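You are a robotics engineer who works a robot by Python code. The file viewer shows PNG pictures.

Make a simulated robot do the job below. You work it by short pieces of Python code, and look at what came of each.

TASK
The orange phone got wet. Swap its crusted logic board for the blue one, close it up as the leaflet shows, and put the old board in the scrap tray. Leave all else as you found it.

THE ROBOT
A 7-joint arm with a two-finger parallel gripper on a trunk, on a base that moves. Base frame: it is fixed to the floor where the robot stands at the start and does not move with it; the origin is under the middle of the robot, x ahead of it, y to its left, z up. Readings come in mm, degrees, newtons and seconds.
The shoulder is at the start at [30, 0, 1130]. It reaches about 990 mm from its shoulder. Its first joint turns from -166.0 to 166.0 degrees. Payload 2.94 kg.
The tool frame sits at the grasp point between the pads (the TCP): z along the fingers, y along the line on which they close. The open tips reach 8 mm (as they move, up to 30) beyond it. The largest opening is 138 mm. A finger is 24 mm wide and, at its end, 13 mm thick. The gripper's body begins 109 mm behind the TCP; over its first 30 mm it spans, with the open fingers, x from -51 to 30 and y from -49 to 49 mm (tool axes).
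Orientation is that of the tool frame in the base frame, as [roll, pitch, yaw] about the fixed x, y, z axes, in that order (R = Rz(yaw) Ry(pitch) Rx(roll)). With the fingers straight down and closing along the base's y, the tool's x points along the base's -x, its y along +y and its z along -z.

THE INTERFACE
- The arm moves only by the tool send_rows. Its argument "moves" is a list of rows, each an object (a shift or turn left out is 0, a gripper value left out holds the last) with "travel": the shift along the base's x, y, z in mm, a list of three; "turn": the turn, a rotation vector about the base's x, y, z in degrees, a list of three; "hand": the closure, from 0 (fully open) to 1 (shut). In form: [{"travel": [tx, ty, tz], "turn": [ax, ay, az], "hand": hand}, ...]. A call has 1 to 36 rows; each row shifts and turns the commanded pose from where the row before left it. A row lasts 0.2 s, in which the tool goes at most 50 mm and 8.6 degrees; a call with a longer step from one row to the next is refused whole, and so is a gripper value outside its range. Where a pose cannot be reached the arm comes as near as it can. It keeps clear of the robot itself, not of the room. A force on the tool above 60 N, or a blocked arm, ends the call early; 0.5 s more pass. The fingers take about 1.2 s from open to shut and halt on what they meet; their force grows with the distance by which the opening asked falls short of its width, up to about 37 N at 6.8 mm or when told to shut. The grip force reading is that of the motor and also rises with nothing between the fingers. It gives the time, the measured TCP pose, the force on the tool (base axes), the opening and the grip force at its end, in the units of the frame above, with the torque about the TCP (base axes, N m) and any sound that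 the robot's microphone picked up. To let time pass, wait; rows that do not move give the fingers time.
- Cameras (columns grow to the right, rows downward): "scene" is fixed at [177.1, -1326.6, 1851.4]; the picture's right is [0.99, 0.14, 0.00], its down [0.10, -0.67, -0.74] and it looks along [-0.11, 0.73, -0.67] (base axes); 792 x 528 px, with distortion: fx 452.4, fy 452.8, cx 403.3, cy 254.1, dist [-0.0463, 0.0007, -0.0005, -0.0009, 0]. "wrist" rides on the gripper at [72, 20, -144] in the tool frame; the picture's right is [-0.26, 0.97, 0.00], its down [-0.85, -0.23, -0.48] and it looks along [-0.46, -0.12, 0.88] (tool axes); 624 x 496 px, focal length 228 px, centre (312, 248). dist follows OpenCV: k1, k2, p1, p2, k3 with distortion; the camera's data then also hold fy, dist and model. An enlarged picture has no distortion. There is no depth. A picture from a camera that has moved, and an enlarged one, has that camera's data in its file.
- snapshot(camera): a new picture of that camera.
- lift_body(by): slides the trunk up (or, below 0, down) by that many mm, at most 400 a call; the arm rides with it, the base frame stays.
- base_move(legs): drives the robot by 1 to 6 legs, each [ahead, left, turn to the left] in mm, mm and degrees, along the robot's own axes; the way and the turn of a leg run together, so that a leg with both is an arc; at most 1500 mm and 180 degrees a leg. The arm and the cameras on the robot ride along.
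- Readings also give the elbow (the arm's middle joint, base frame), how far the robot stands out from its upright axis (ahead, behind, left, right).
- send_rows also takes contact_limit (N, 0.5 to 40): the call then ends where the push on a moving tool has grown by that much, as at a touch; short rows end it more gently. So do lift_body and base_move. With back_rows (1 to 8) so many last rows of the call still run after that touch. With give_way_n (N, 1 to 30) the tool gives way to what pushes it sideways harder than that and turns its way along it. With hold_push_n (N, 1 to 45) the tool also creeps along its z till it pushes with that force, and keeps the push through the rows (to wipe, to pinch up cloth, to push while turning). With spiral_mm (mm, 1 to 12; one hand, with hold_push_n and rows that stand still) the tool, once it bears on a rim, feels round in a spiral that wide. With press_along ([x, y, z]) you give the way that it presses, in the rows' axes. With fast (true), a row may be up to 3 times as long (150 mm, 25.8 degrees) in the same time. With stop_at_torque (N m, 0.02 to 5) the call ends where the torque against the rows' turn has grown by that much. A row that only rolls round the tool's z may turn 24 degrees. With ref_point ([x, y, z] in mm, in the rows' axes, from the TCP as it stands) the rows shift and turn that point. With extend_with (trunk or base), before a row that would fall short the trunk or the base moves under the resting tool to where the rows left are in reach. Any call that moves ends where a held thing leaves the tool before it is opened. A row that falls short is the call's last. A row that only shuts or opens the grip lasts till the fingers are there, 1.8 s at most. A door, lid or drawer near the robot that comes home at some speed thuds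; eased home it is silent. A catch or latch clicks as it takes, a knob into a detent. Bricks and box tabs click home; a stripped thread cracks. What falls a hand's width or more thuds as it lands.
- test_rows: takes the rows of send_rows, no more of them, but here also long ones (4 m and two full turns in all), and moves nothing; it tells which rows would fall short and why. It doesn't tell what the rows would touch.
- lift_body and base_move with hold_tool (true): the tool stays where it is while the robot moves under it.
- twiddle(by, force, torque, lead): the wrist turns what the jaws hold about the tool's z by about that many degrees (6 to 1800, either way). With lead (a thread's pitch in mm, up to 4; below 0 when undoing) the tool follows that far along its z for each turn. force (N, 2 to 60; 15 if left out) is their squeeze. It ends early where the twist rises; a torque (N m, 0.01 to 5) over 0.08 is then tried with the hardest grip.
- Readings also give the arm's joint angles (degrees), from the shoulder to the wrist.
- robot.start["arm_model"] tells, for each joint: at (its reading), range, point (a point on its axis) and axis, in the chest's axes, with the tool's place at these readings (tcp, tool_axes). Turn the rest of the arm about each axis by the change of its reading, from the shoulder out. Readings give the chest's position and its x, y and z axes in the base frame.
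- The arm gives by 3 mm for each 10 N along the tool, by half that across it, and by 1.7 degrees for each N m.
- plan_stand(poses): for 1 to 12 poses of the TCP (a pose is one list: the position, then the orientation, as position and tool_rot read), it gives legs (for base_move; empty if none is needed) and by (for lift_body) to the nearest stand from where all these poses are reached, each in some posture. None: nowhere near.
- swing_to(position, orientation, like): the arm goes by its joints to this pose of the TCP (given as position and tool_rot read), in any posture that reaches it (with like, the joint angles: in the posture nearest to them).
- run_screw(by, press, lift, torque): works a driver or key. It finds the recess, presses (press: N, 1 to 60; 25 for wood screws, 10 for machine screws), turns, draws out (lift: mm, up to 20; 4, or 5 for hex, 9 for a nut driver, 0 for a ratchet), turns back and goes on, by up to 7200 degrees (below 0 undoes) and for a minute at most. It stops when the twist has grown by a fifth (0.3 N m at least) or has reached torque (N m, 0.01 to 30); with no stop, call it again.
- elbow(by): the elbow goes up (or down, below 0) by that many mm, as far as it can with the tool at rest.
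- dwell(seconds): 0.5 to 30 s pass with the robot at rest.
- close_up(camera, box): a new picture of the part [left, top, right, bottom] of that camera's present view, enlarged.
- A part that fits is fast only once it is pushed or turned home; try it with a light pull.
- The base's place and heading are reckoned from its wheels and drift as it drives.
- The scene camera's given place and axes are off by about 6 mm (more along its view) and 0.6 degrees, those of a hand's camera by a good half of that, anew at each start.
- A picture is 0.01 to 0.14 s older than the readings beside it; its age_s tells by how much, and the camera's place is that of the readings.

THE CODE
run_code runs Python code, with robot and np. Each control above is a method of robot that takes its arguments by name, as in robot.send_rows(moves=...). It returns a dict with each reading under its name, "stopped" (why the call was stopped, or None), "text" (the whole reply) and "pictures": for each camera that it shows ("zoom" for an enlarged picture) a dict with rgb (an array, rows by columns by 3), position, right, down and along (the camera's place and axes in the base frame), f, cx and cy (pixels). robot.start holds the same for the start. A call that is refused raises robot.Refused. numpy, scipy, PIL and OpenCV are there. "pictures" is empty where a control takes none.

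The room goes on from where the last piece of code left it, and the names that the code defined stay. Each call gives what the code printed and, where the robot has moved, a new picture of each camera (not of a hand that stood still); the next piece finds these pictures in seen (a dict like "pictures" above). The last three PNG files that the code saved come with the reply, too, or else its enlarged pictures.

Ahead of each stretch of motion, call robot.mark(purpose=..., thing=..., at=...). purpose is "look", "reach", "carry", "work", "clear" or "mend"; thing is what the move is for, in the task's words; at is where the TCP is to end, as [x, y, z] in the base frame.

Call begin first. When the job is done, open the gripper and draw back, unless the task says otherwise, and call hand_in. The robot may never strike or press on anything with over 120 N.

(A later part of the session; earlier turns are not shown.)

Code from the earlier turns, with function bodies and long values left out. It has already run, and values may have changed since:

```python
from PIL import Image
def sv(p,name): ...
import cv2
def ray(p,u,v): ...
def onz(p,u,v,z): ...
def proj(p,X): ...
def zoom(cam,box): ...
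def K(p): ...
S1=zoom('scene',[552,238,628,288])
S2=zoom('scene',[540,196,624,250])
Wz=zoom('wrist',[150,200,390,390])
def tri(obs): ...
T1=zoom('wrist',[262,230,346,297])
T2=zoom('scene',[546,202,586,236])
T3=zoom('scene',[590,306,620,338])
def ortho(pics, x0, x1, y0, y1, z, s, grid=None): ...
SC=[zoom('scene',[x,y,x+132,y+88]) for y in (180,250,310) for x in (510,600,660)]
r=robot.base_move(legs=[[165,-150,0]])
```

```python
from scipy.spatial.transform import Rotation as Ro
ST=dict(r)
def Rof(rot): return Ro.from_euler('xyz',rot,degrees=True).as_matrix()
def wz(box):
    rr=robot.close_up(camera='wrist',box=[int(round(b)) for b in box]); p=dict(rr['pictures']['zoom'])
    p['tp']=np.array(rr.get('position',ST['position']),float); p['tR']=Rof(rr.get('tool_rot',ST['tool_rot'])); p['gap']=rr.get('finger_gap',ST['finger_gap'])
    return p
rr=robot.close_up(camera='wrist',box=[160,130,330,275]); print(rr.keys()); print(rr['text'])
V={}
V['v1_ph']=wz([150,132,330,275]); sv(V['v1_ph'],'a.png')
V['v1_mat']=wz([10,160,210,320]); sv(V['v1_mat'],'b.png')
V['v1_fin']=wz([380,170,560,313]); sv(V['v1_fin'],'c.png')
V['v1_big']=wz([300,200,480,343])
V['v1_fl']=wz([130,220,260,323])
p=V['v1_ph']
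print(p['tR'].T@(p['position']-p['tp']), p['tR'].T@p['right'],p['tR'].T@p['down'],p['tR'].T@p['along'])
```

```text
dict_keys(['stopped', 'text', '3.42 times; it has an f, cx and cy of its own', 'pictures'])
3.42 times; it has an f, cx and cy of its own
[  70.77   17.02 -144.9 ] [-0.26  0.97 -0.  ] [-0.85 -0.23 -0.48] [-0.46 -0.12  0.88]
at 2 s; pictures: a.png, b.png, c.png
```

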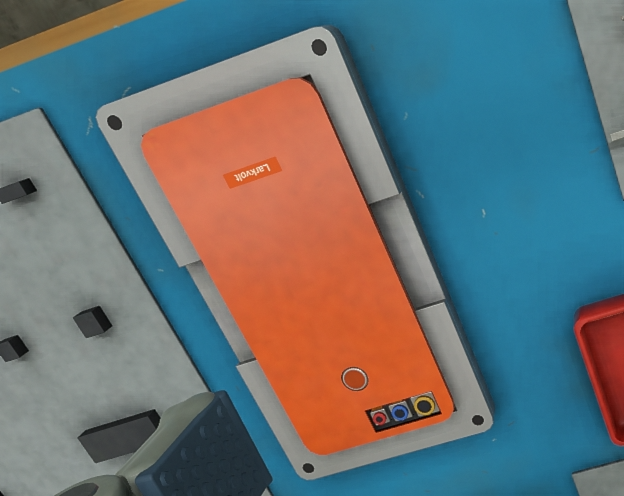

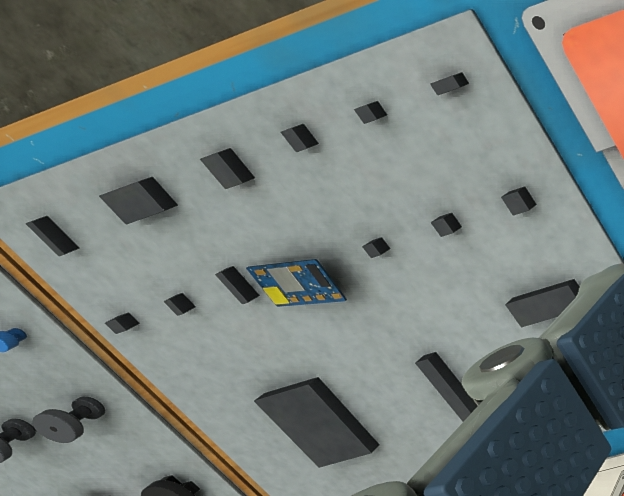

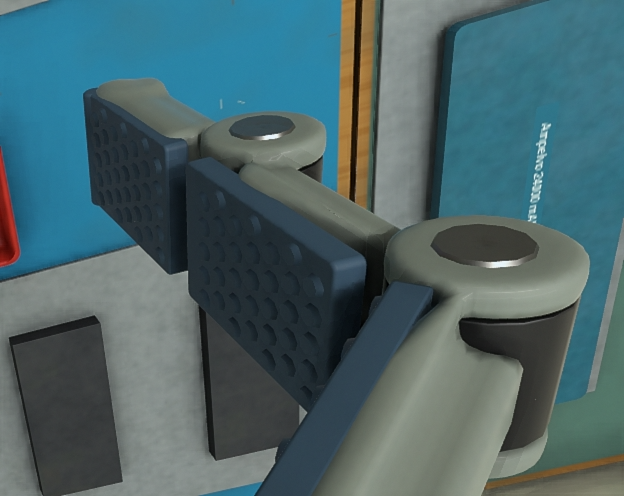

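```python
p=V['v1_ph']
for uv in [(114,122),(319,47),(477,420),(308,468)]: print('screw',onz(p,*uv,861.5))
for uv in [(355,379),(425,405)]: print('top',onz(p,*uv,866))
Image.fromarray(ortho([wz([150,132,260,220]),wz([190,132,300,220]),wz([190,190,300,278])],510,730,-260,-120,866,5,10)).save('a.png')
F1=wz([395,185,455,255]); sv(F1,'b.png')
F2=wz([175,235,235,305]); sv(F2,'c.png')
S=robot.close_up(camera='scene',box=[570,130,650,210])['pictures']['zoom']; sv(S,'d.png')
print(p['position'])
```

```text
screw [ 527.57 -242.19  861.5 ]
screw [ 523.31 -151.06  861.5 ]
screw [ 697.63 -143.19  861.5 ]
screw [ 702.07 -234.13  861.5 ]
top [ 659.47 -190.32  866.  ]
top [ 681.05 -163.38  866.  ]
[ 524.3  -54.1 1196. ]
at 2 s; pictures: b.png, c.png, d.png
```

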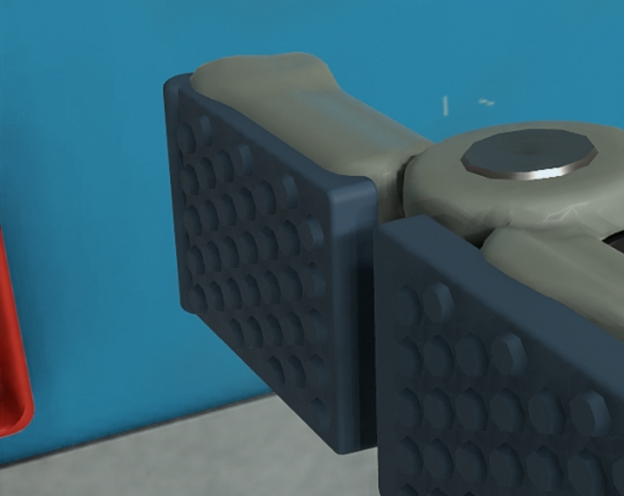

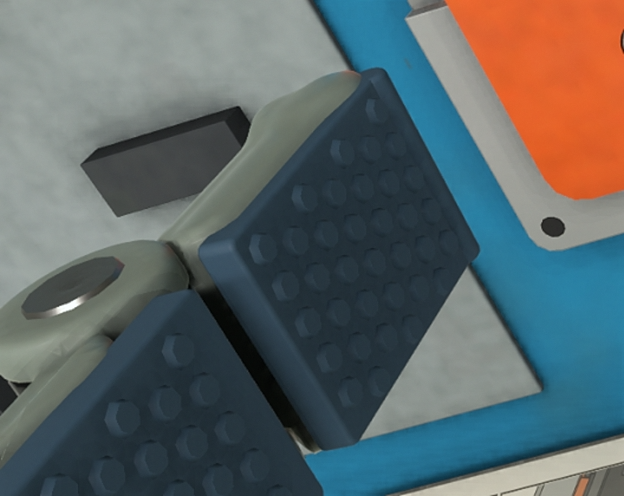

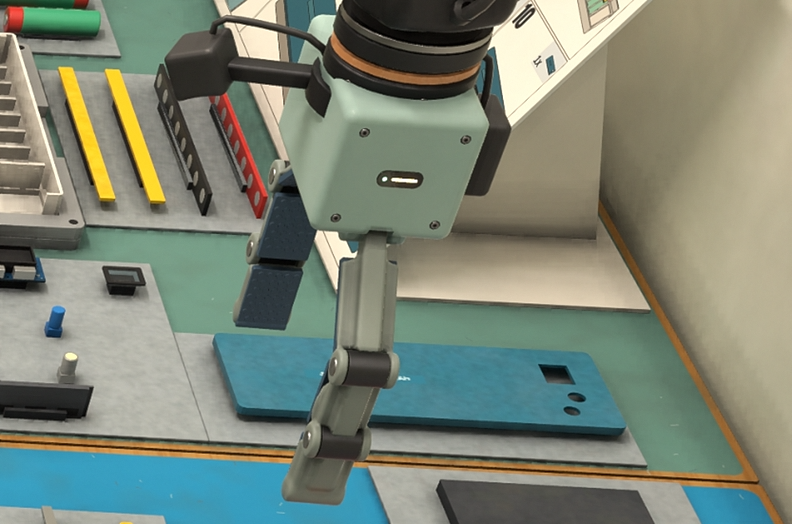

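```python
def Rdown(yaw): return Ro.from_euler('z',yaw,degrees=True).as_matrix()@np.diag([-1.,1,-1])
CMD={'p':np.array(ST['position'],float),'R':Rof(ST['tool_rot']),'h':0.0}
LOG=[]
def show(r):
    print('t',r['time_s'],'pos',r['position'],'rot',r['tool_rot'],'F',r['wrist_force'],'M',r['moment'],'gap',r['finger_gap'],'grip',r['gripper_force'],'stop',r['stopped'],'| cmd',CMD['p'])
    known=('time_s','position','tool_rot','wrist_force','moment','finger_gap','gripper_force','joint angles','elbow','trunk travel','robot x','stands out','chest')
    for l in r['text'].split('\n'):
        if not l.startswith(known): print('   >>',l)
def send(rows,**kw):
    global ST
    r=robot.send_rows(moves=rows,**kw); ST=dict(r)
    for m in rows:
        CMD['p']=CMD['p']+np.array(m.get('travel',[0,0,0]))
        CMD['R']=Ro.from_rotvec(m.get('turn',[0,0,0]),degrees=True).as_matrix()@CMD['R']
        if 'hand' in m: CMD['h']=m['hand']
    if r['stopped']:
        CMD['p']=np.array(r['position'],float)
    LOG.append((CMD['p'].copy(),r['position'],r['tool_rot'],r['finger_gap'],r['wrist_force'],r['joint angles']))
    show(r); return r
def path(pts,R=None,hand=None,v=35,rs=7.5,hspan=(0,1),rspan=(0,1),rnd=20,nmin=2):
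    # rounded polyline with eased speed
    P=[CMD['p']]+[np.array(q,float) for q in pts]
    D=[P[0]]
    for i in range(1,len(P)-1):
        a=P[i-1]-P[i];b=P[i+1]-P[i];la=np.linalg.norm(a);lb=np.linalg.norm(b)
        k=min(rnd,la*.5,lb*.5);A0=P[i]+a/la*k;B0=P[i]+b/lb*k
        for t in np.linspace(0,1,9): D.append((1-t)**2*A0+2*t*(1-t)*P[i]+t*t*B0)
    D.append(P[-1]);D=np.array(D)
    s=np.r_[0,np.cumsum(np.linalg.norm(np.diff(D,axis=0),axis=1))];L=s[-1]
    rv=np.zeros(3) if R is None else Ro.from_matrix(R@CMD['R'].T).as_rotvec(degrees=True)
    n=max(nmin,int(np.ceil(1.5*L/v)),int(np.ceil(1.5*np.linalg.norm(rv)/rs/(rspan[1]-rspan[0]))))
    n=min(n,36)
    t=np.linspace(0,1,n+1);e=3*t**2-2*t**3
    Q=np.stack([np.interp(e*L,s,D[:,k]) for k in range(3)],1) if L>1e-9 else np.repeat(D[:1],n+1,0)
    tr=np.clip((t-rspan[0])/(rspan[1]-rspan[0]),0,1);er=3*tr**2-2*tr**3
    th=np.clip((t-hspan[0])/(hspan[1]-hspan[0]),0,1)
    rows=[]
    for i in range(n):
        m={'travel':(Q[i+1]-Q[i]).tolist(),'turn':(rv*(er[i+1]-er[i])).tolist()}
        if hand is not None: m['hand']=float(CMD['h']+(hand-CMD['h'])*th[i+1])
        rows.append(m)
    return rows
def go(pts,R=None,hand=None,kw={},**k):
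    if np.ndim(pts)==1: pts=[pts]
    return send(path(pts,R,hand,**k),**kw)
YAW=2.6
robot.mark(purpose='reach',thing='back cover of the orange phone',at=[612.6,-192.7,930])
r=go([612.6,-192.7,930],Rdown(YAW),hand=0.33)
```

```text
t 4.1 pos [612.2, -193.8, 930.5] rot [179.6, -0.2, -177.3] F [0.0, -0.3, -0.9] M [-0.02, -0.01, 0.03] gap 92.1 grip 0.0 stop None | cmd [ 612.6 -192.7  930. ]
   >> joints allow a turn about the tool's z of: [230.0, -220.0]
at 4 s; pictures: scene, wrist
```

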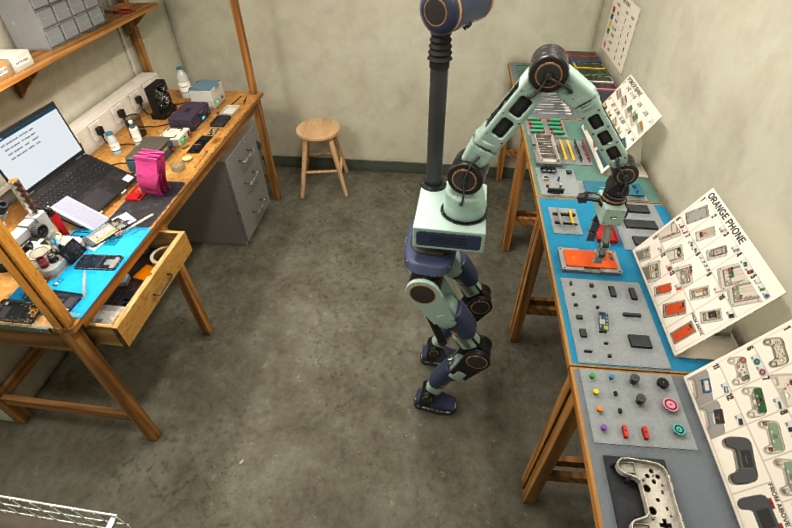

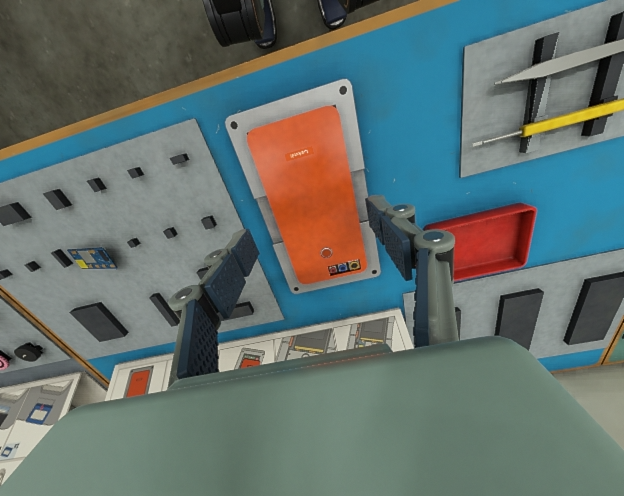

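```python
from scipy.optimize import least_squares
Rz=lambda a: Ro.from_euler('z',a,degrees=True).as_matrix()
JO=np.array([612.6,-192.7,861.5]); JR=Rz(2.6)
SCR=np.array([[-87.3,-45.55,0],[-87.3,45.55,0],[87.3,45.55,0],[87.3,-45.55,0]])
def camJ_from_read(p):
    R=np.stack([p['right'],p['down'],p['along']],1); U,_,Vt=np.linalg.svd(R);R=U@Vt
    return JR.T@(np.array(p['position'])-JO), JR.T@R
def withpose(p,pose):
    q=dict(p);q['position']=pose[0];q['right']=pose[1][:,0];q['down']=pose[1][:,1];q['along']=pose[1][:,2];return q
def fullcam(pose): return withpose({'f':228.,'cx':312.,'cy':248.},pose)
def zat(pose,X,w=52):
    u,v=proj(fullcam(pose),X); h=w*496/624
    l=np.clip(u-w/2,0,624-w);t=np.clip(v-h/2,0,496-h)
    return withpose(wz([l,t,l+w,t+h]),pose)
def blob(p,X,rad=7,s=12):
    im=ortho([p],X[0]-rad,X[0]+rad,X[1]-rad,X[1]+rad,X[2],s).astype(float).mean(2)
    g=cv2.GaussianBlur(im,(0,0),1.5)
    bg=np.percentile(g,70);lo=np.percentile(g,3);th=(bg+lo)/2
    n,lab,stt,cen=cv2.connectedComponentsWithStats((g<th).astype(np.uint8))
    best=None
    for i in range(1,n):
        a=stt[i,4]/s/s;w_,h_=stt[i,2]/s,stt[i,3]/s
        if 14<a<34 and abs(w_-h_)<0.6 and abs(a/(np.pi*w_*h_/4)-1)<0.08:
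            if best is None or np.linalg.norm(cen[i]-rad*s)<np.linalg.norm(cen[best]-rad*s): best=i
    if best is None: return None
    c=cen[best];Y=np.array([X[0]+rad-c[1]/s,X[1]+rad-c[0]/s,X[2]])
    uv=proj(p,Y);return np.array([(uv[0]-p['cx'])/p['f'],(uv[1]-p['cy'])/p['f']]),stt[best,4]/s/s
def pnp(Xs,ns,pose0,prior=None):
    def f(a):
        R=Ro.from_rotvec(a[3:]).as_matrix()@pose0[1];Y=(np.array(Xs)-a[:3])@R
        e=((Y[:,:2]/Y[:,2:]-np.array(ns))*228).ravel()
        if prior: e=np.r_[e,(a[:3]-pose0[0])*prior[0],a[3:]*57.3*prior[1]]
        return e
    o=least_squares(f,np.r_[pose0[0],0,0,0]);a=o.x
    return (a[:3],Ro.from_rotvec(a[3:]).as_matrix()@pose0[1]),o.fun
p1=V['v1_ph'];pose1=camJ_from_read(p1)
o1=[blob(withpose(p1,pose1),X) for X in SCR];print(o1)
p2=wz([200,60,420,300]);pose2=camJ_from_read(p2)
zs=[zat(pose2,X) for X in SCR]
o2=[blob(z,X,9) for z,X in zip(zs,SCR)];print(o2)
for o,ps in((o1,pose1),(o2,pose2)):
    q,e=pnp(SCR,[a[0] for a in o],ps);print(ps[0],q[0],Ro.from_matrix(q[1]@ps[1].T).as_rotvec(degrees=True),e)
sv(p2,'a.png');sv(wz([350,185,420,255]),'b.png');sv(wz([205,215,275,295]),'c.png')
print(p2['tR'].T@(p2['position']-p2['tp']))
```

```text
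[(array([-0.57, -0.35]), np.float64(25.86111111111111)), (array([-0.31, -0.45]), np.float64(26.42361111111111)), (array([-0.11,  0.02]), np.float64(25.26388888888889)), (array([-0.32,  0.08]), np.float64(25.506944444444443))]
[(array([-0.34, -0.54]), np.float64(28.20138888888889)), (array([ 0.14, -0.69]), np.float64(28.368055555555557)), (array([0.27, 0.11]), np.float64(28.1875)), (array([-0.07,  0.18]), np.float64(28.26388888888889))]
[-81.92 142.46 334.5 ] [-81.15 141.67 335.46] [ 0.17  0.09 -0.12] [-0.01 -0.04 -0.    0.03 -0.04 -0.01  0.05  0.03]
[-71.95  18.08 213.  ] [-69.93  15.38 212.1 ] [ 0.02  0.06 -0.1 ] [-0.01 -0.04 -0.01 -0.   -0.1   0.05  0.13  0.01]
[  71.97   20.29 -143.61]
at 4 s; pictures: a.png, b.png, c.png
```

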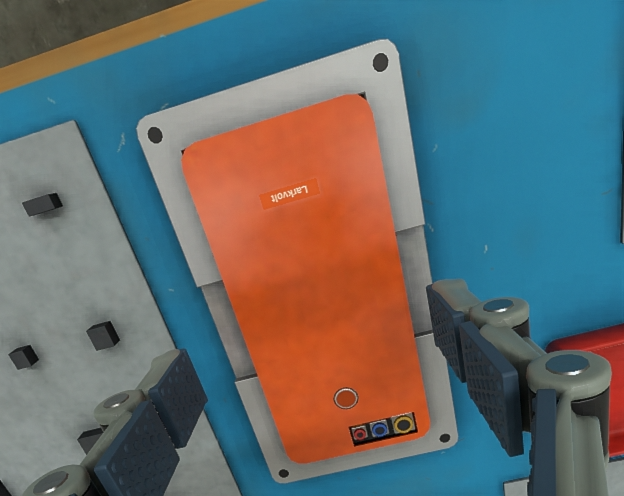

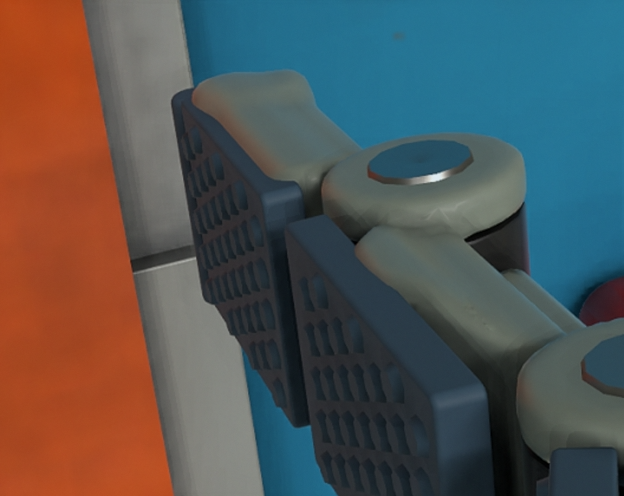

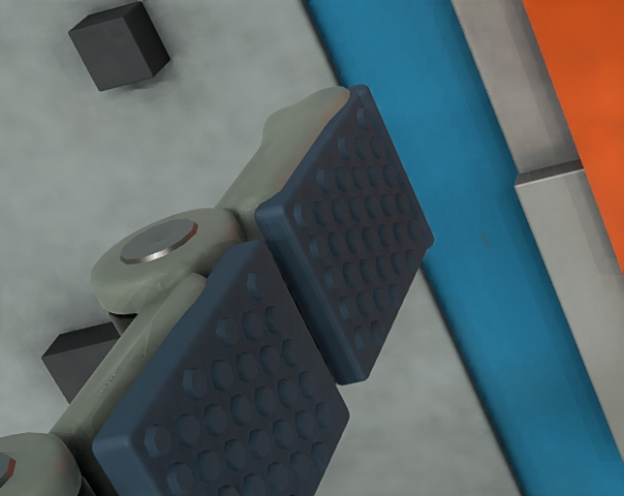

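```python
np.set_printoptions(precision=3,suppress=True,linewidth=150)
def camT(p):
    R=np.stack([p['right'],p['down'],p['along']],1);return p['tR'].T@(np.array(p['position'])-p['tp']),p['tR'].T@R
for p in (p1,p2): print(camT(p)[1].T)
Rc=camT(p1)[1]+camT(p2)[1]+np.diag([-1,1,-1.])@np.stack([Wz['right'],Wz['down'],Wz['along']],1);U,_,Vt=np.linalg.svd(Rc);Rc=U@Vt
Fb=wz([350,185,420,255]);Fc=wz([205,215,275,295])
c0=np.array([72,20,-144.])
def ony(p,u,v,y,c=c0):
    d=Rc@np.array([(u-p['cx'])/p['f'],(v-p['cy'])/p['f'],1]);return c+d*(y-c[1])/d[1]
def onx(p,u,v,x,c=c0):
    d=Rc@np.array([(u-p['cx'])/p['f'],(v-p['cy'])/p['f'],1]);return c+d*(x-c[0])/d[0]
for p,g,pts in ((F1,68.9,[(163,82),(181,310),(333,184),(338,454)]),(F2,-68.9,[(384,68),(481,256),(230,250),(357,445)]),(Fb,46.05,[(171,95),(204,303),(266,190),(293,427)]),(Fc,-46.05,[(366,85),(435,243),(274,212),(368,381)])):
    print([ony(p,*q,g) for q in pts]);print('   ',[onx(p,*q,x) for q,x in zip(pts,[12,-12,12,-12])])
P2,_=pnp(SCR,[a[0] for a in o2],pose2);P1,_=pnp(SCR,[a[0] for a in o1],pose1)
tl=[zat(P2,X,75) for X in ([-60,-25,4],[-60,25,4],[-20,-25,4],[-20,25,4],[25,-25,4],[25,25,4],[65,-20,4],[65,20,4])]
Image.fromarray(ortho(tl,-100,100,-60,60,4,7,10)).save('a.png')
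sv(zoom('scene',[570,245,614,274]),'b.png')
```

```text
[[-0.261  0.965 -0.   ]
 [-0.849 -0.23  -0.475]
 [-0.459 -0.124  0.88 ]]
[[-0.262  0.965  0.003]
 [-0.849 -0.229 -0.477]
 [-0.459 -0.127  0.879]]
[array([14.559, 68.9  ,  8.23 ]), array([-10.021,  68.9  ,   8.298]), array([ 17.118,  68.9  , -28.232]), array([ -7.119,  68.9  , -27.647])]
    [array([12.   , 71.079, 15.013]), array([-12.   ,  70.08 ,  11.972]), array([ 12.   ,  73.46 , -17.437]), array([-12.   ,  71.917, -20.468])]
[array([ 16.079, -68.9  ,   4.101]), array([ -7.775, -68.9  ,   3.512]), array([ 16.549, -68.9  , -30.145]), array([ -6.098, -68.9  , -29.509])]
    [array([ 12.   , -75.385,  14.905]), array([-12.   , -73.608,  11.324]), array([ 12.   , -76.193, -20.804]), array([-12.   , -75.619, -20.856])]
[array([14.049, 46.05 , 26.257]), array([-11.321,  46.05 ,  26.879]), array([ 18.208,  46.05 , -15.565]), array([ -6.276,  46.05 , -13.051])]
    [array([12.   , 46.971, 32.278]), array([-12.   ,  46.262,  28.272]), array([12.   , 49.056, -0.744]), array([-12.   ,  47.955,  -3.474])]
[array([ 16.516, -46.05 ,  18.525]), array([ -7.088, -46.05 ,  18.449]), array([ 18.085, -46.05 , -17.372]), array([ -5.335, -46.05 , -15.238])]
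    [array([ 12.   , -51.427,  31.755]), array([-12.   , -50.153,  28.54 ]), array([ 12.   , -53.505,  -3.079]), array([-12.   , -51.743,  -4.141])]
at 4 s; pictures: a.png, b.png
```

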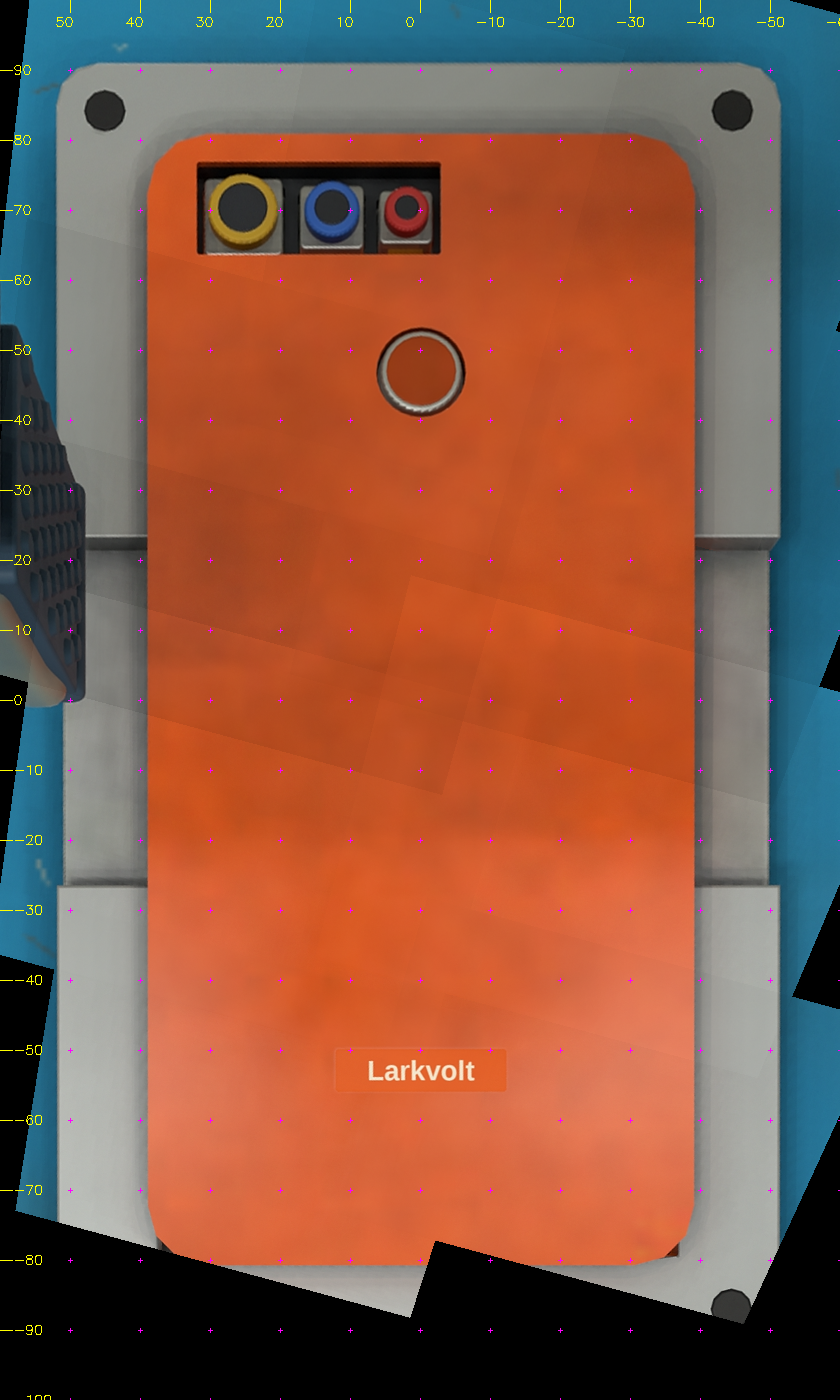

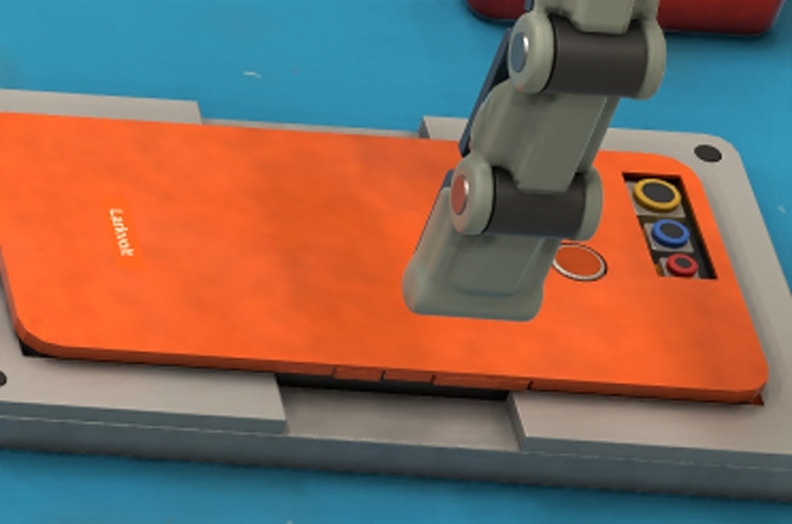

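```python
import time
t0=time.time();q=wz([200,100,304,183]);print(time.time()-t0,q['f'],q['cx'],q['cy'])
cT=np.array([68.5,20.86,-141.5])
def tipz(g): return 30-81+np.sqrt(81**2-(g/2-13.3)**2)
def toolJ(pose,gap=None):
    R=pose[1]@Rc.T;t=pose[0]-R@cT
    g=ST['finger_gap'] if gap is None else gap
    return t,R,t+R@np.array([0,0,tipz(g)])
def ang(R): return Ro.from_matrix(R@np.diag([-1.,1,-1])).as_rotvec(degrees=True)
for P,g in ((P1,137.8),(P2,92.1)):
    t,R,tip=toolJ(P,g);print(t,ang(R),tip,JO+JR@t)
poseS=camJ_from_read(S1)
oS=[blob(withpose(S1,poseS),X+np.array([2,-6,0]),12) for X in SCR];print(oS)
sv(zoom('scene',[580,261,598,273]),'a.png')
```

```text
0.8774869441986084 1359.8 670.6 884.4
[-13.868 118.322 193.761] [ 0.226  0.092 -2.572] [-13.88  118.354 185.857] [ 593.379  -75.129 1055.261]
[-2.001 -4.859 70.24 ] [ 0.256  0.229 -0.008] [-2.093 -4.756 47.157] [ 610.822 -197.645  931.74 ]
[None, None, None, None]
at 4 s; pictures: a.png
```

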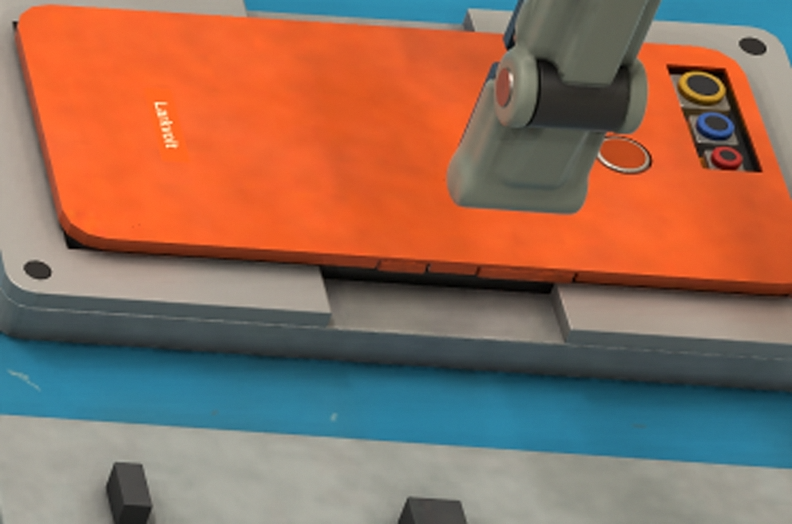

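```python
def nrm(p,u,v): return np.array([(u-p['cx'])/p['f'],(v-p['cy'])/p['f']])
PS,e=pnp(SCR,[nrm(S1,*q) for q in [(130,307),(84,113),(635,149),(707,346)]],poseS,prior=(0.002,0.002));print(e,PS[0]-poseS[0])
oS=[blob(withpose(S1,PS),X,7) for X in SCR];print(oS)
if all(oS):
    PS,e=pnp(SCR,[a[0] for a in oS],poseS,prior=(0.002,0.002));print(e,PS[0]-poseS[0])
S1j=withpose(S1,PS);p1j=withpose(p1,P1)
ims=[ortho([q],35,85,-45,45,4,10,10) for q in (S1j,p1j)]+[ortho(tl,35,85,-45,45,4,10,10)]
Image.fromarray(np.vstack(ims)).save('a.png')
def side(p,x0,x1,z0,z1,y,s):
    X,Z=np.meshgrid(np.arange(x0,x1,1/s),np.arange(z1,z0,-1/s));P=np.stack([X,np.full_like(X,y),Z],-1)
    uv=proj(p,P).astype(np.float32);im=cv2.remap(p['rgb'],uv[...,0],uv[...,1],cv2.INTER_CUBIC)
    for z in range(int(np.ceil(z0/2)*2),int(z1),2):
        v=int((z1-z)*s);cv2.line(im,(0,v),(15,v),(0,255,0),1);cv2.putText(im,str(z),(16,v+4),0,0.4,(0,255,0),1)
    for x in range(int(np.ceil(x0/10)*10),int(x1),10):
        u=int((x-x0)*s);cv2.line(im,(u,0),(u,12),(0,255,0),1);cv2.putText(im,str(x),(u-8,24),0,0.4,(0,255,0),1)
    return im
def sz(X,w=44):
    # scene zoom about a jig point
    s0=seenS; u,v=proj(withpose({'f':452.4,'cx':403.3,'cy':254.1},PS),X)
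    xn=(u-403.3)/452.4;yn=(v-254.1)/452.4;k=1-0.0463*(xn*xn+yn*yn);u=403.3+452.4*xn*k;v=254.1+452.4*yn*k
    return withpose(zoom('scene',[u-w/2,v-w/3,u+w/2,v+w/3]),PS)
seenS=None
q=sz([0,-39,0]);print(q['f'])
Image.fromarray(side(q,-45,45,-12,10,-39,16)).save('b.png')
```

```text
[-0.007 -0.006  0.004  0.006 -0.004 -0.005  0.006  0.005 -0.019 -0.007  0.014 -0.    -0.     0.   ] [-9.451 -3.704  6.958]
[(array([0.359, 0.03 ]), np.float64(27.4375)), (array([ 0.349, -0.012]), np.float64(27.5)), (array([ 0.469, -0.005]), np.float64(27.270833333333332)), (array([0.485, 0.038]), np.float64(27.284722222222225))]
[ 0.001  0.001 -0.003 -0.001  0.004  0.002 -0.002 -0.002 -0.016 -0.007  0.01  -0.     0.     0.   ] [-7.841 -3.719  4.932]
6478.3
at 4 s; pictures: a.png, b.png
```

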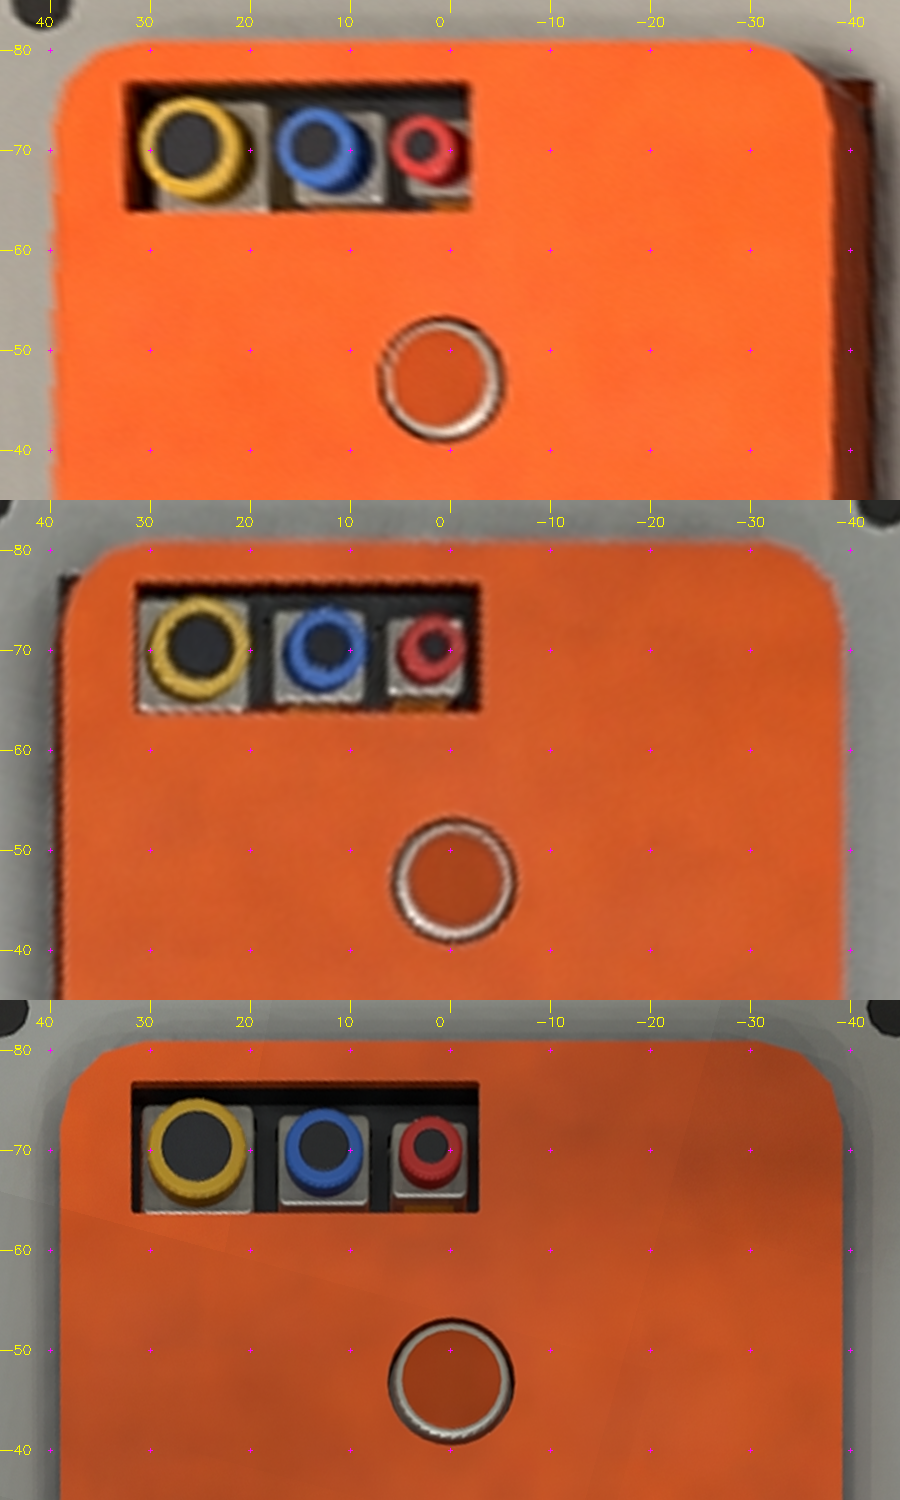

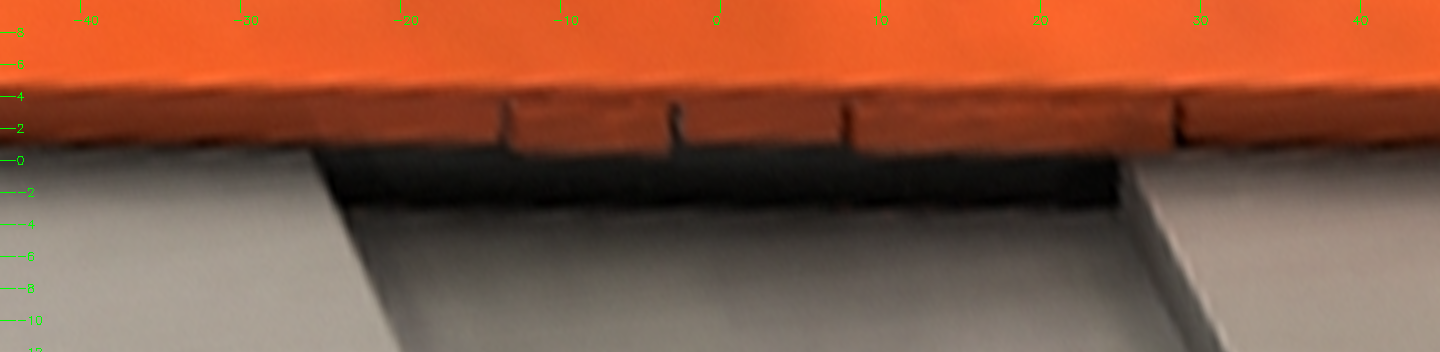

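```python
JO=JO+np.array([1.5,3.9,-1.2])
DATA=[]
CUR={}
def priorpose():
    t=JR.T@(np.array(ST['position'])-JO);R=JR.T@Rof(ST['tool_rot'])
    return (t+R@cT,R@Rc)
def visible(pose,X,m=8):
    Y=(np.array(X)-pose[0])@pose[1]
    if Y[2]<20: return False
    u,v=proj(fullcam(pose),X)
    return m<u<624-m and m<v<345
def loc(verbose=True):
    pr=priorpose();Xs=[];ns=[]
    for X in SCR:
        if visible(pr,X):
            o=blob(zat(pr,X),X,8)
            if o: Xs.append(X);ns.append(o[0])
    pose,e=pnp(Xs,ns,pr,prior=(0.01,0.15)) if Xs else (pr,np.zeros(1))
    t,R,tip=toolJ(pose);t0,R0,_=toolJ(pr)
    CUR.update(pose=pose,t=t,R=R,tip=tip)
    DATA.append(dict(Xs=Xs,ns=ns,pos=ST['position'],rot=ST['tool_rot'],cmd=CMD['p'].copy(),cR=CMD['R'].copy(),pose=pose,q=ST['joint angles']))
    if verbose: print('n',len(Xs),'res',np.abs(e[:2*len(Xs)]).max() if Xs else None,'TCP',t,'ang',ang(R),'tip',tip,'| read-vis',t0-t,ang(R0)-ang(R))
    return pose
def tgt(tJ,yaw=0,R=None):
    # base-frame command that brings the measured tool to tJ
    RJ=Rdown(yaw) if R is None else R
    return CMD['p']+JR@(np.array(tJ,float)-CUR['t']), JR@RJ@CUR['R'].T@JR.T@CMD['R']
def hg(g): return float(np.clip(1-g/137.6,0,1))
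loc()
p_,R_=tgt([-28,0,6+tipz(84)])
robot.mark(purpose='reach',thing='back cover of the orange phone',at=p_.tolist())
r=go(p_,R_,hand=hg(84),v=25)
loc()
```

```text
n 4 res 0.13002842029075912 TCP [-1.993 -4.87  70.244] ang [ 0.264  0.233 -0.008] tip [-2.087 -4.763 47.161] | read-vis [-0.131 -0.039 -0.044] [ 0.136 -0.033  0.108]
t 5.2 pos [586.8, -189.2, 892.5] rot [-179.7, 0.4, -177.1] F [-0.8, -0.1, 0.3] M [-0.01, 0.0, 0.01] gap 84.1 grip 0.1 stop None | cmd [ 586.399 -189.015  890.501]
   >> joints allow a turn about the tool's z of: [240.0, -220.0]
n 4 res 0.1286602632682684 TCP [-27.047   0.446  31.047] ang [-0.244 -0.335  0.012] tip [-26.903   0.34    6.322] | read-vis [-0.243  0.393  1.153] [-0.055 -0.066  0.287]
at 5 s; pictures: scene, wrist, 070_zoom.png, 071_zoom.png, 072_zoom.png
```

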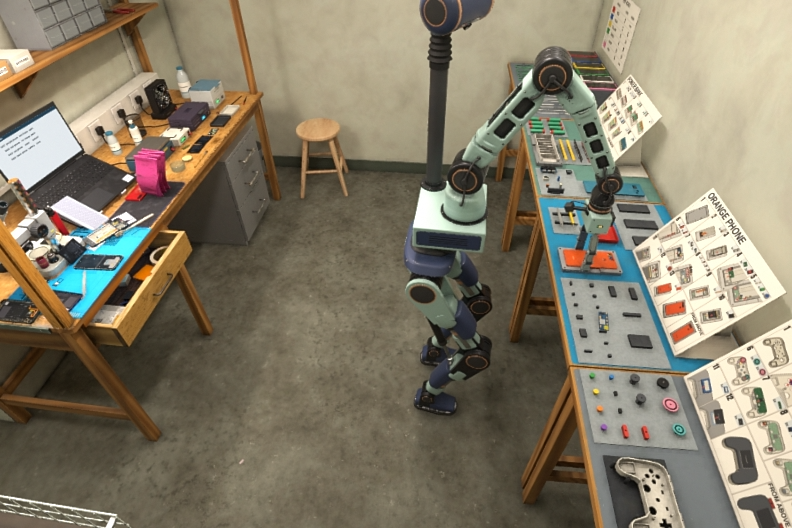

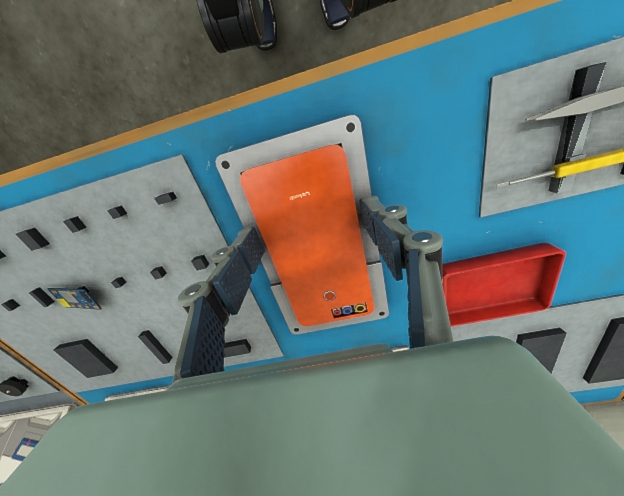

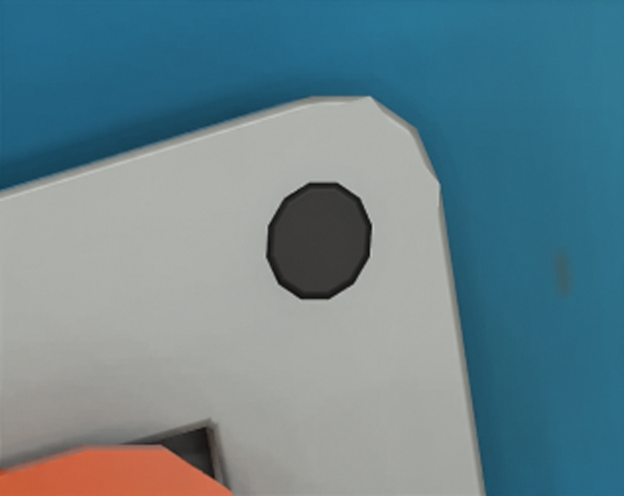

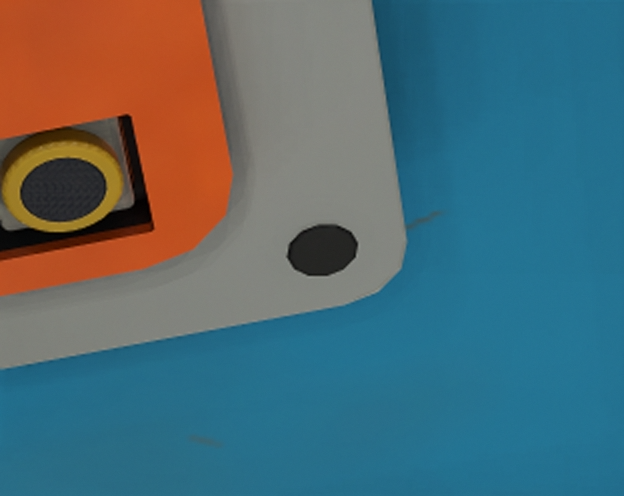

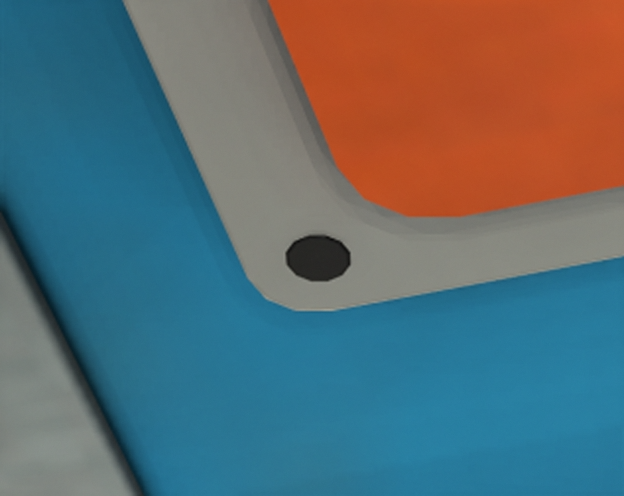

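```python
views=[([a[0] for a in o1],P1)]+[(d['ns'],d['pose']) for d in DATA]
def ba(mode):
    def f(a):
        S=SCR*np.array([1,1+a[0],1]);e=[]
        for i,(ns,ps) in enumerate(views):
            b=a[4+6*i:10+6*i];R=Ro.from_rotvec(b[3:]).as_matrix()@ps[1];Y=(S-ps[0]-b[:3])@R
            e+=list(((Y[:,:2]/Y[:,2:]*(1+a[1])-np.array(ns))*228+a[2:4]).ravel())
        return np.r_[e,a[1]*(1000 if mode<1 else .1),a[2:4]*(10 if mode<2 else .01)]
    o=least_squares(f,np.zeros(4+6*len(views)));print(mode,o.x[:4]*[100,100,1,1],np.abs(o.fun).max(),o.fun[:24].std());print(o.x[4:].reshape(-1,6)*[1,1,1,57.3,57.3,57.3])
for m in range(3): ba(m)
def tipviews(w=50):
    g=ST['finger_gap'];out=[]
    for sgn in (-1,1):
        X=CUR['t']+CUR['R']@np.array([0,sgn*g/2,tipz(g)-5]);p=zat(CUR['pose'],X,w)
        im=p['rgb'].copy()
        for x in (-12,12):
            u,v=proj(p,CUR['t']+CUR['R']@np.array([x,sgn*g/2,tipz(g)]));cv2.drawMarker(im,(int(round(u)),int(round(v))),(0,255,0),cv2.MARKER_CROSS,9,1)
        out.append(im)
    return np.hstack(out)
Image.fromarray(tipviews()).save('a.png')
q=sz([-28,-42,0]);Image.fromarray(side(q,-65,20,-8,24,-55,14)).save('b.png')
```

```text
0 [ 0.302 -0.    -0.     0.   ] 0.005432986585311918 0.0028829988475422147
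[[ 0.648  1.511 -0.245 -0.23   0.094 -0.041]
 [ 0.739  0.195  0.521 -0.04   0.19  -0.01 ]
 [ 0.406  0.156  0.525 -0.027  0.146 -0.015]]
1 [ 0.315 -0.073  0.     0.   ] 0.00394218815137761 0.0018468233142620374
[[ 0.797  1.485 -0.42  -0.229  0.103 -0.039]
 [ 0.86   0.17   0.428 -0.037  0.205 -0.011]
 [ 0.505  0.144  0.448 -0.027  0.161 -0.017]]
2 [ 0.331 -0.1    0.04   0.042] 0.003985584235389042 0.0018365682333662068
[[ 0.912  1.527 -0.42  -0.229  0.105 -0.037]
 [ 0.937  0.186  0.431 -0.036  0.209 -0.009]
 [ 0.567  0.158  0.451 -0.026  0.165 -0.014]]
at 5 s; pictures: a.png, b.png
```

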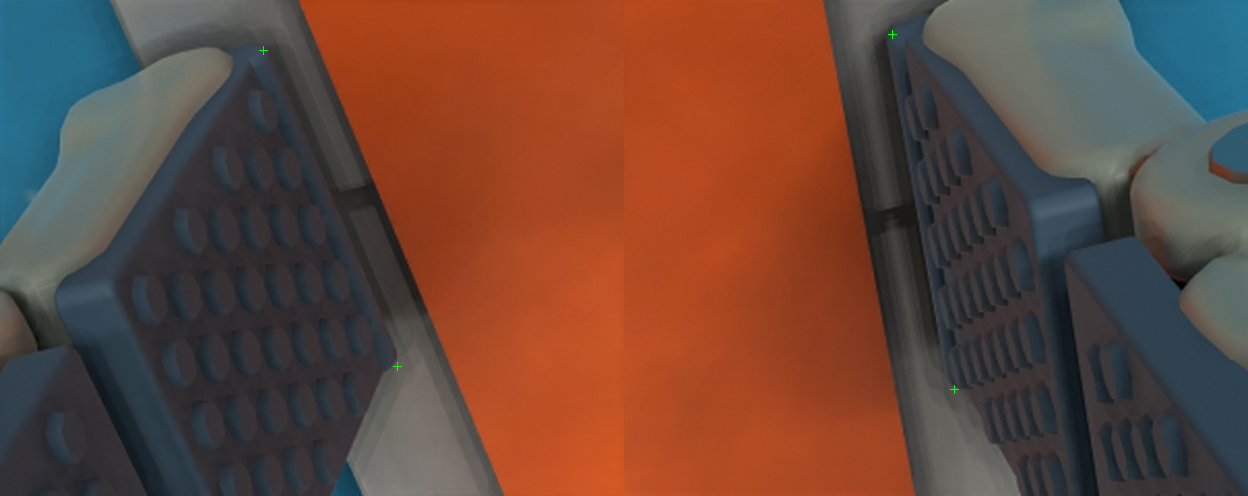

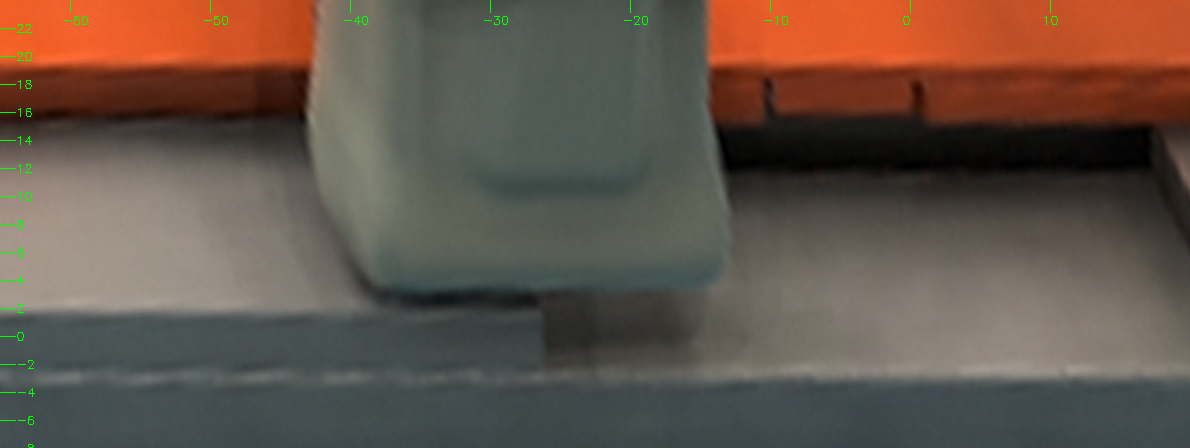

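```python
SCR[:,1]*=1.00302
PS,e=pnp(SCR,[a[0] for a in oS],poseS,prior=(0.002,0.002))
loc()
def creep(d,step=0.5,lim=2.0,pre=None,turn=None,**kw):
    d=np.array(d,float);n=int(np.ceil(np.linalg.norm(d)/step))
    rows=(pre or [])+[{'travel':(d/n).tolist()} for _ in range(n)]
    return send(rows,contact_limit=lim,**kw)
p_,R_=tgt([-28.3,0,CUR['t'][2]-1.5])
pre=path([p_],R_,nmin=2)
r=creep([0,0,-6],0.5,2.0,pre=pre)
loc()
Image.fromarray(tipviews()).save('a.png')
```

```text
n 4 res 0.006206526914057542 TCP [-27.001   0.524  31.418] ang [-0.279 -0.188 -0.005] tip [-26.92    0.404   6.692] | read-vis [-0.289  0.314  0.782] [-0.02  -0.213  0.304]
t 6.3 pos [585.3, -188.7, 891.2] rot [-179.9, 0.3, -177.4] F [0.1, -0.5, 0.4] M [0.01, 0.02, -0.02] gap 84.1 grip 0.1 stop stopped in row 3: the force on the tool changed by as much as was asked; the commanded pose now lies on the row's line, as far along as the tool got | cmd [ 585.3 -188.7  891.2]
   >> joints allow a turn about the tool's z of: [240.0, -220.0]
   >> stopped in row 3: the force on the tool changed by as much as was asked; the commanded pose now lies on the row's line, as far along as the tool got
n 4 res 0.004898690721531818 TCP [-28.815  -0.231  30.505] ang [-0.183 -0.114 -0.029] tip [-28.766  -0.31    5.779] | read-vis [0.049 1.638 0.395] [ 0.083 -0.186  0.029]
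at 6 s; pictures: scene, wrist, a.png
```

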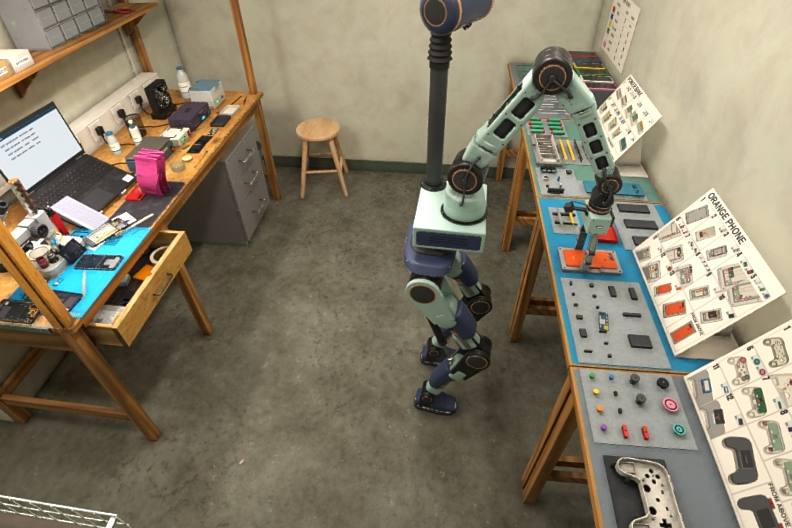

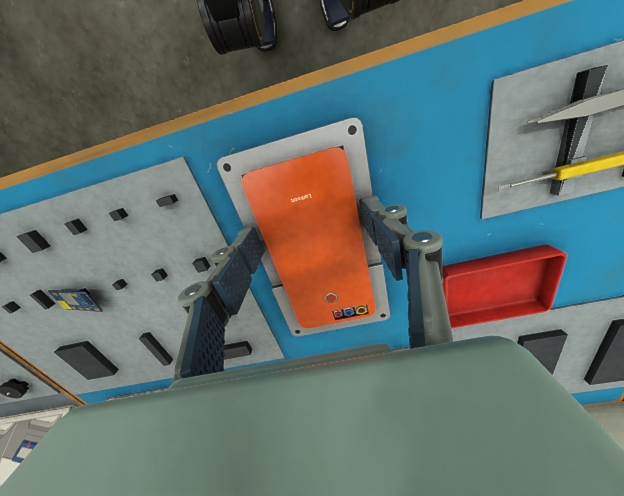

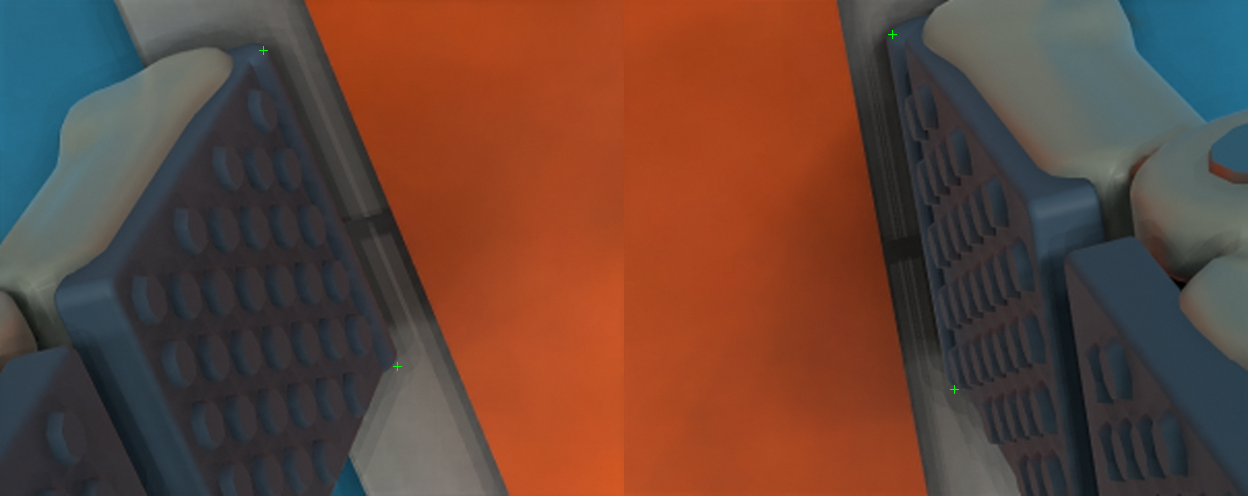

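```python
r=creep([0,0,-7],0.5,4.0)
loc()
Image.fromarray(tipviews()).save('a.png')
q=sz([-28,-42,0]);Image.fromarray(side(q,-65,20,-8,24,-55,14)).save('b.png')
```

```text
t 8.0 pos [585.2, -188.7, 891.1] rot [180.0, 0.1, -177.2] F [-0.1, -0.6, 0.0] M [0.01, 0.02, -0.01] gap 84.1 grip 0.1 stop stopped in row 6: the force on the tool changed by as much as was asked; the commanded pose now lies on the row's line, as far along as the tool got | cmd [ 585.2 -188.7  891.1]
   >> joints allow a turn about the tool's z of: [240.0, -220.0]
   >> stopped in row 6: the force on the tool changed by as much as was asked; the commanded pose now lies on the row's line, as far along as the tool got
n 4 res 0.003593045494424185 TCP [-28.912  -0.259  30.376] ang [-0.046  0.072 -0.011] tip [-28.944  -0.279   5.65 ] | read-vis [0.047 1.67  0.424] [ 0.046 -0.172  0.211]
at 8 s; pictures: scene, wrist, a.png, b.png
```

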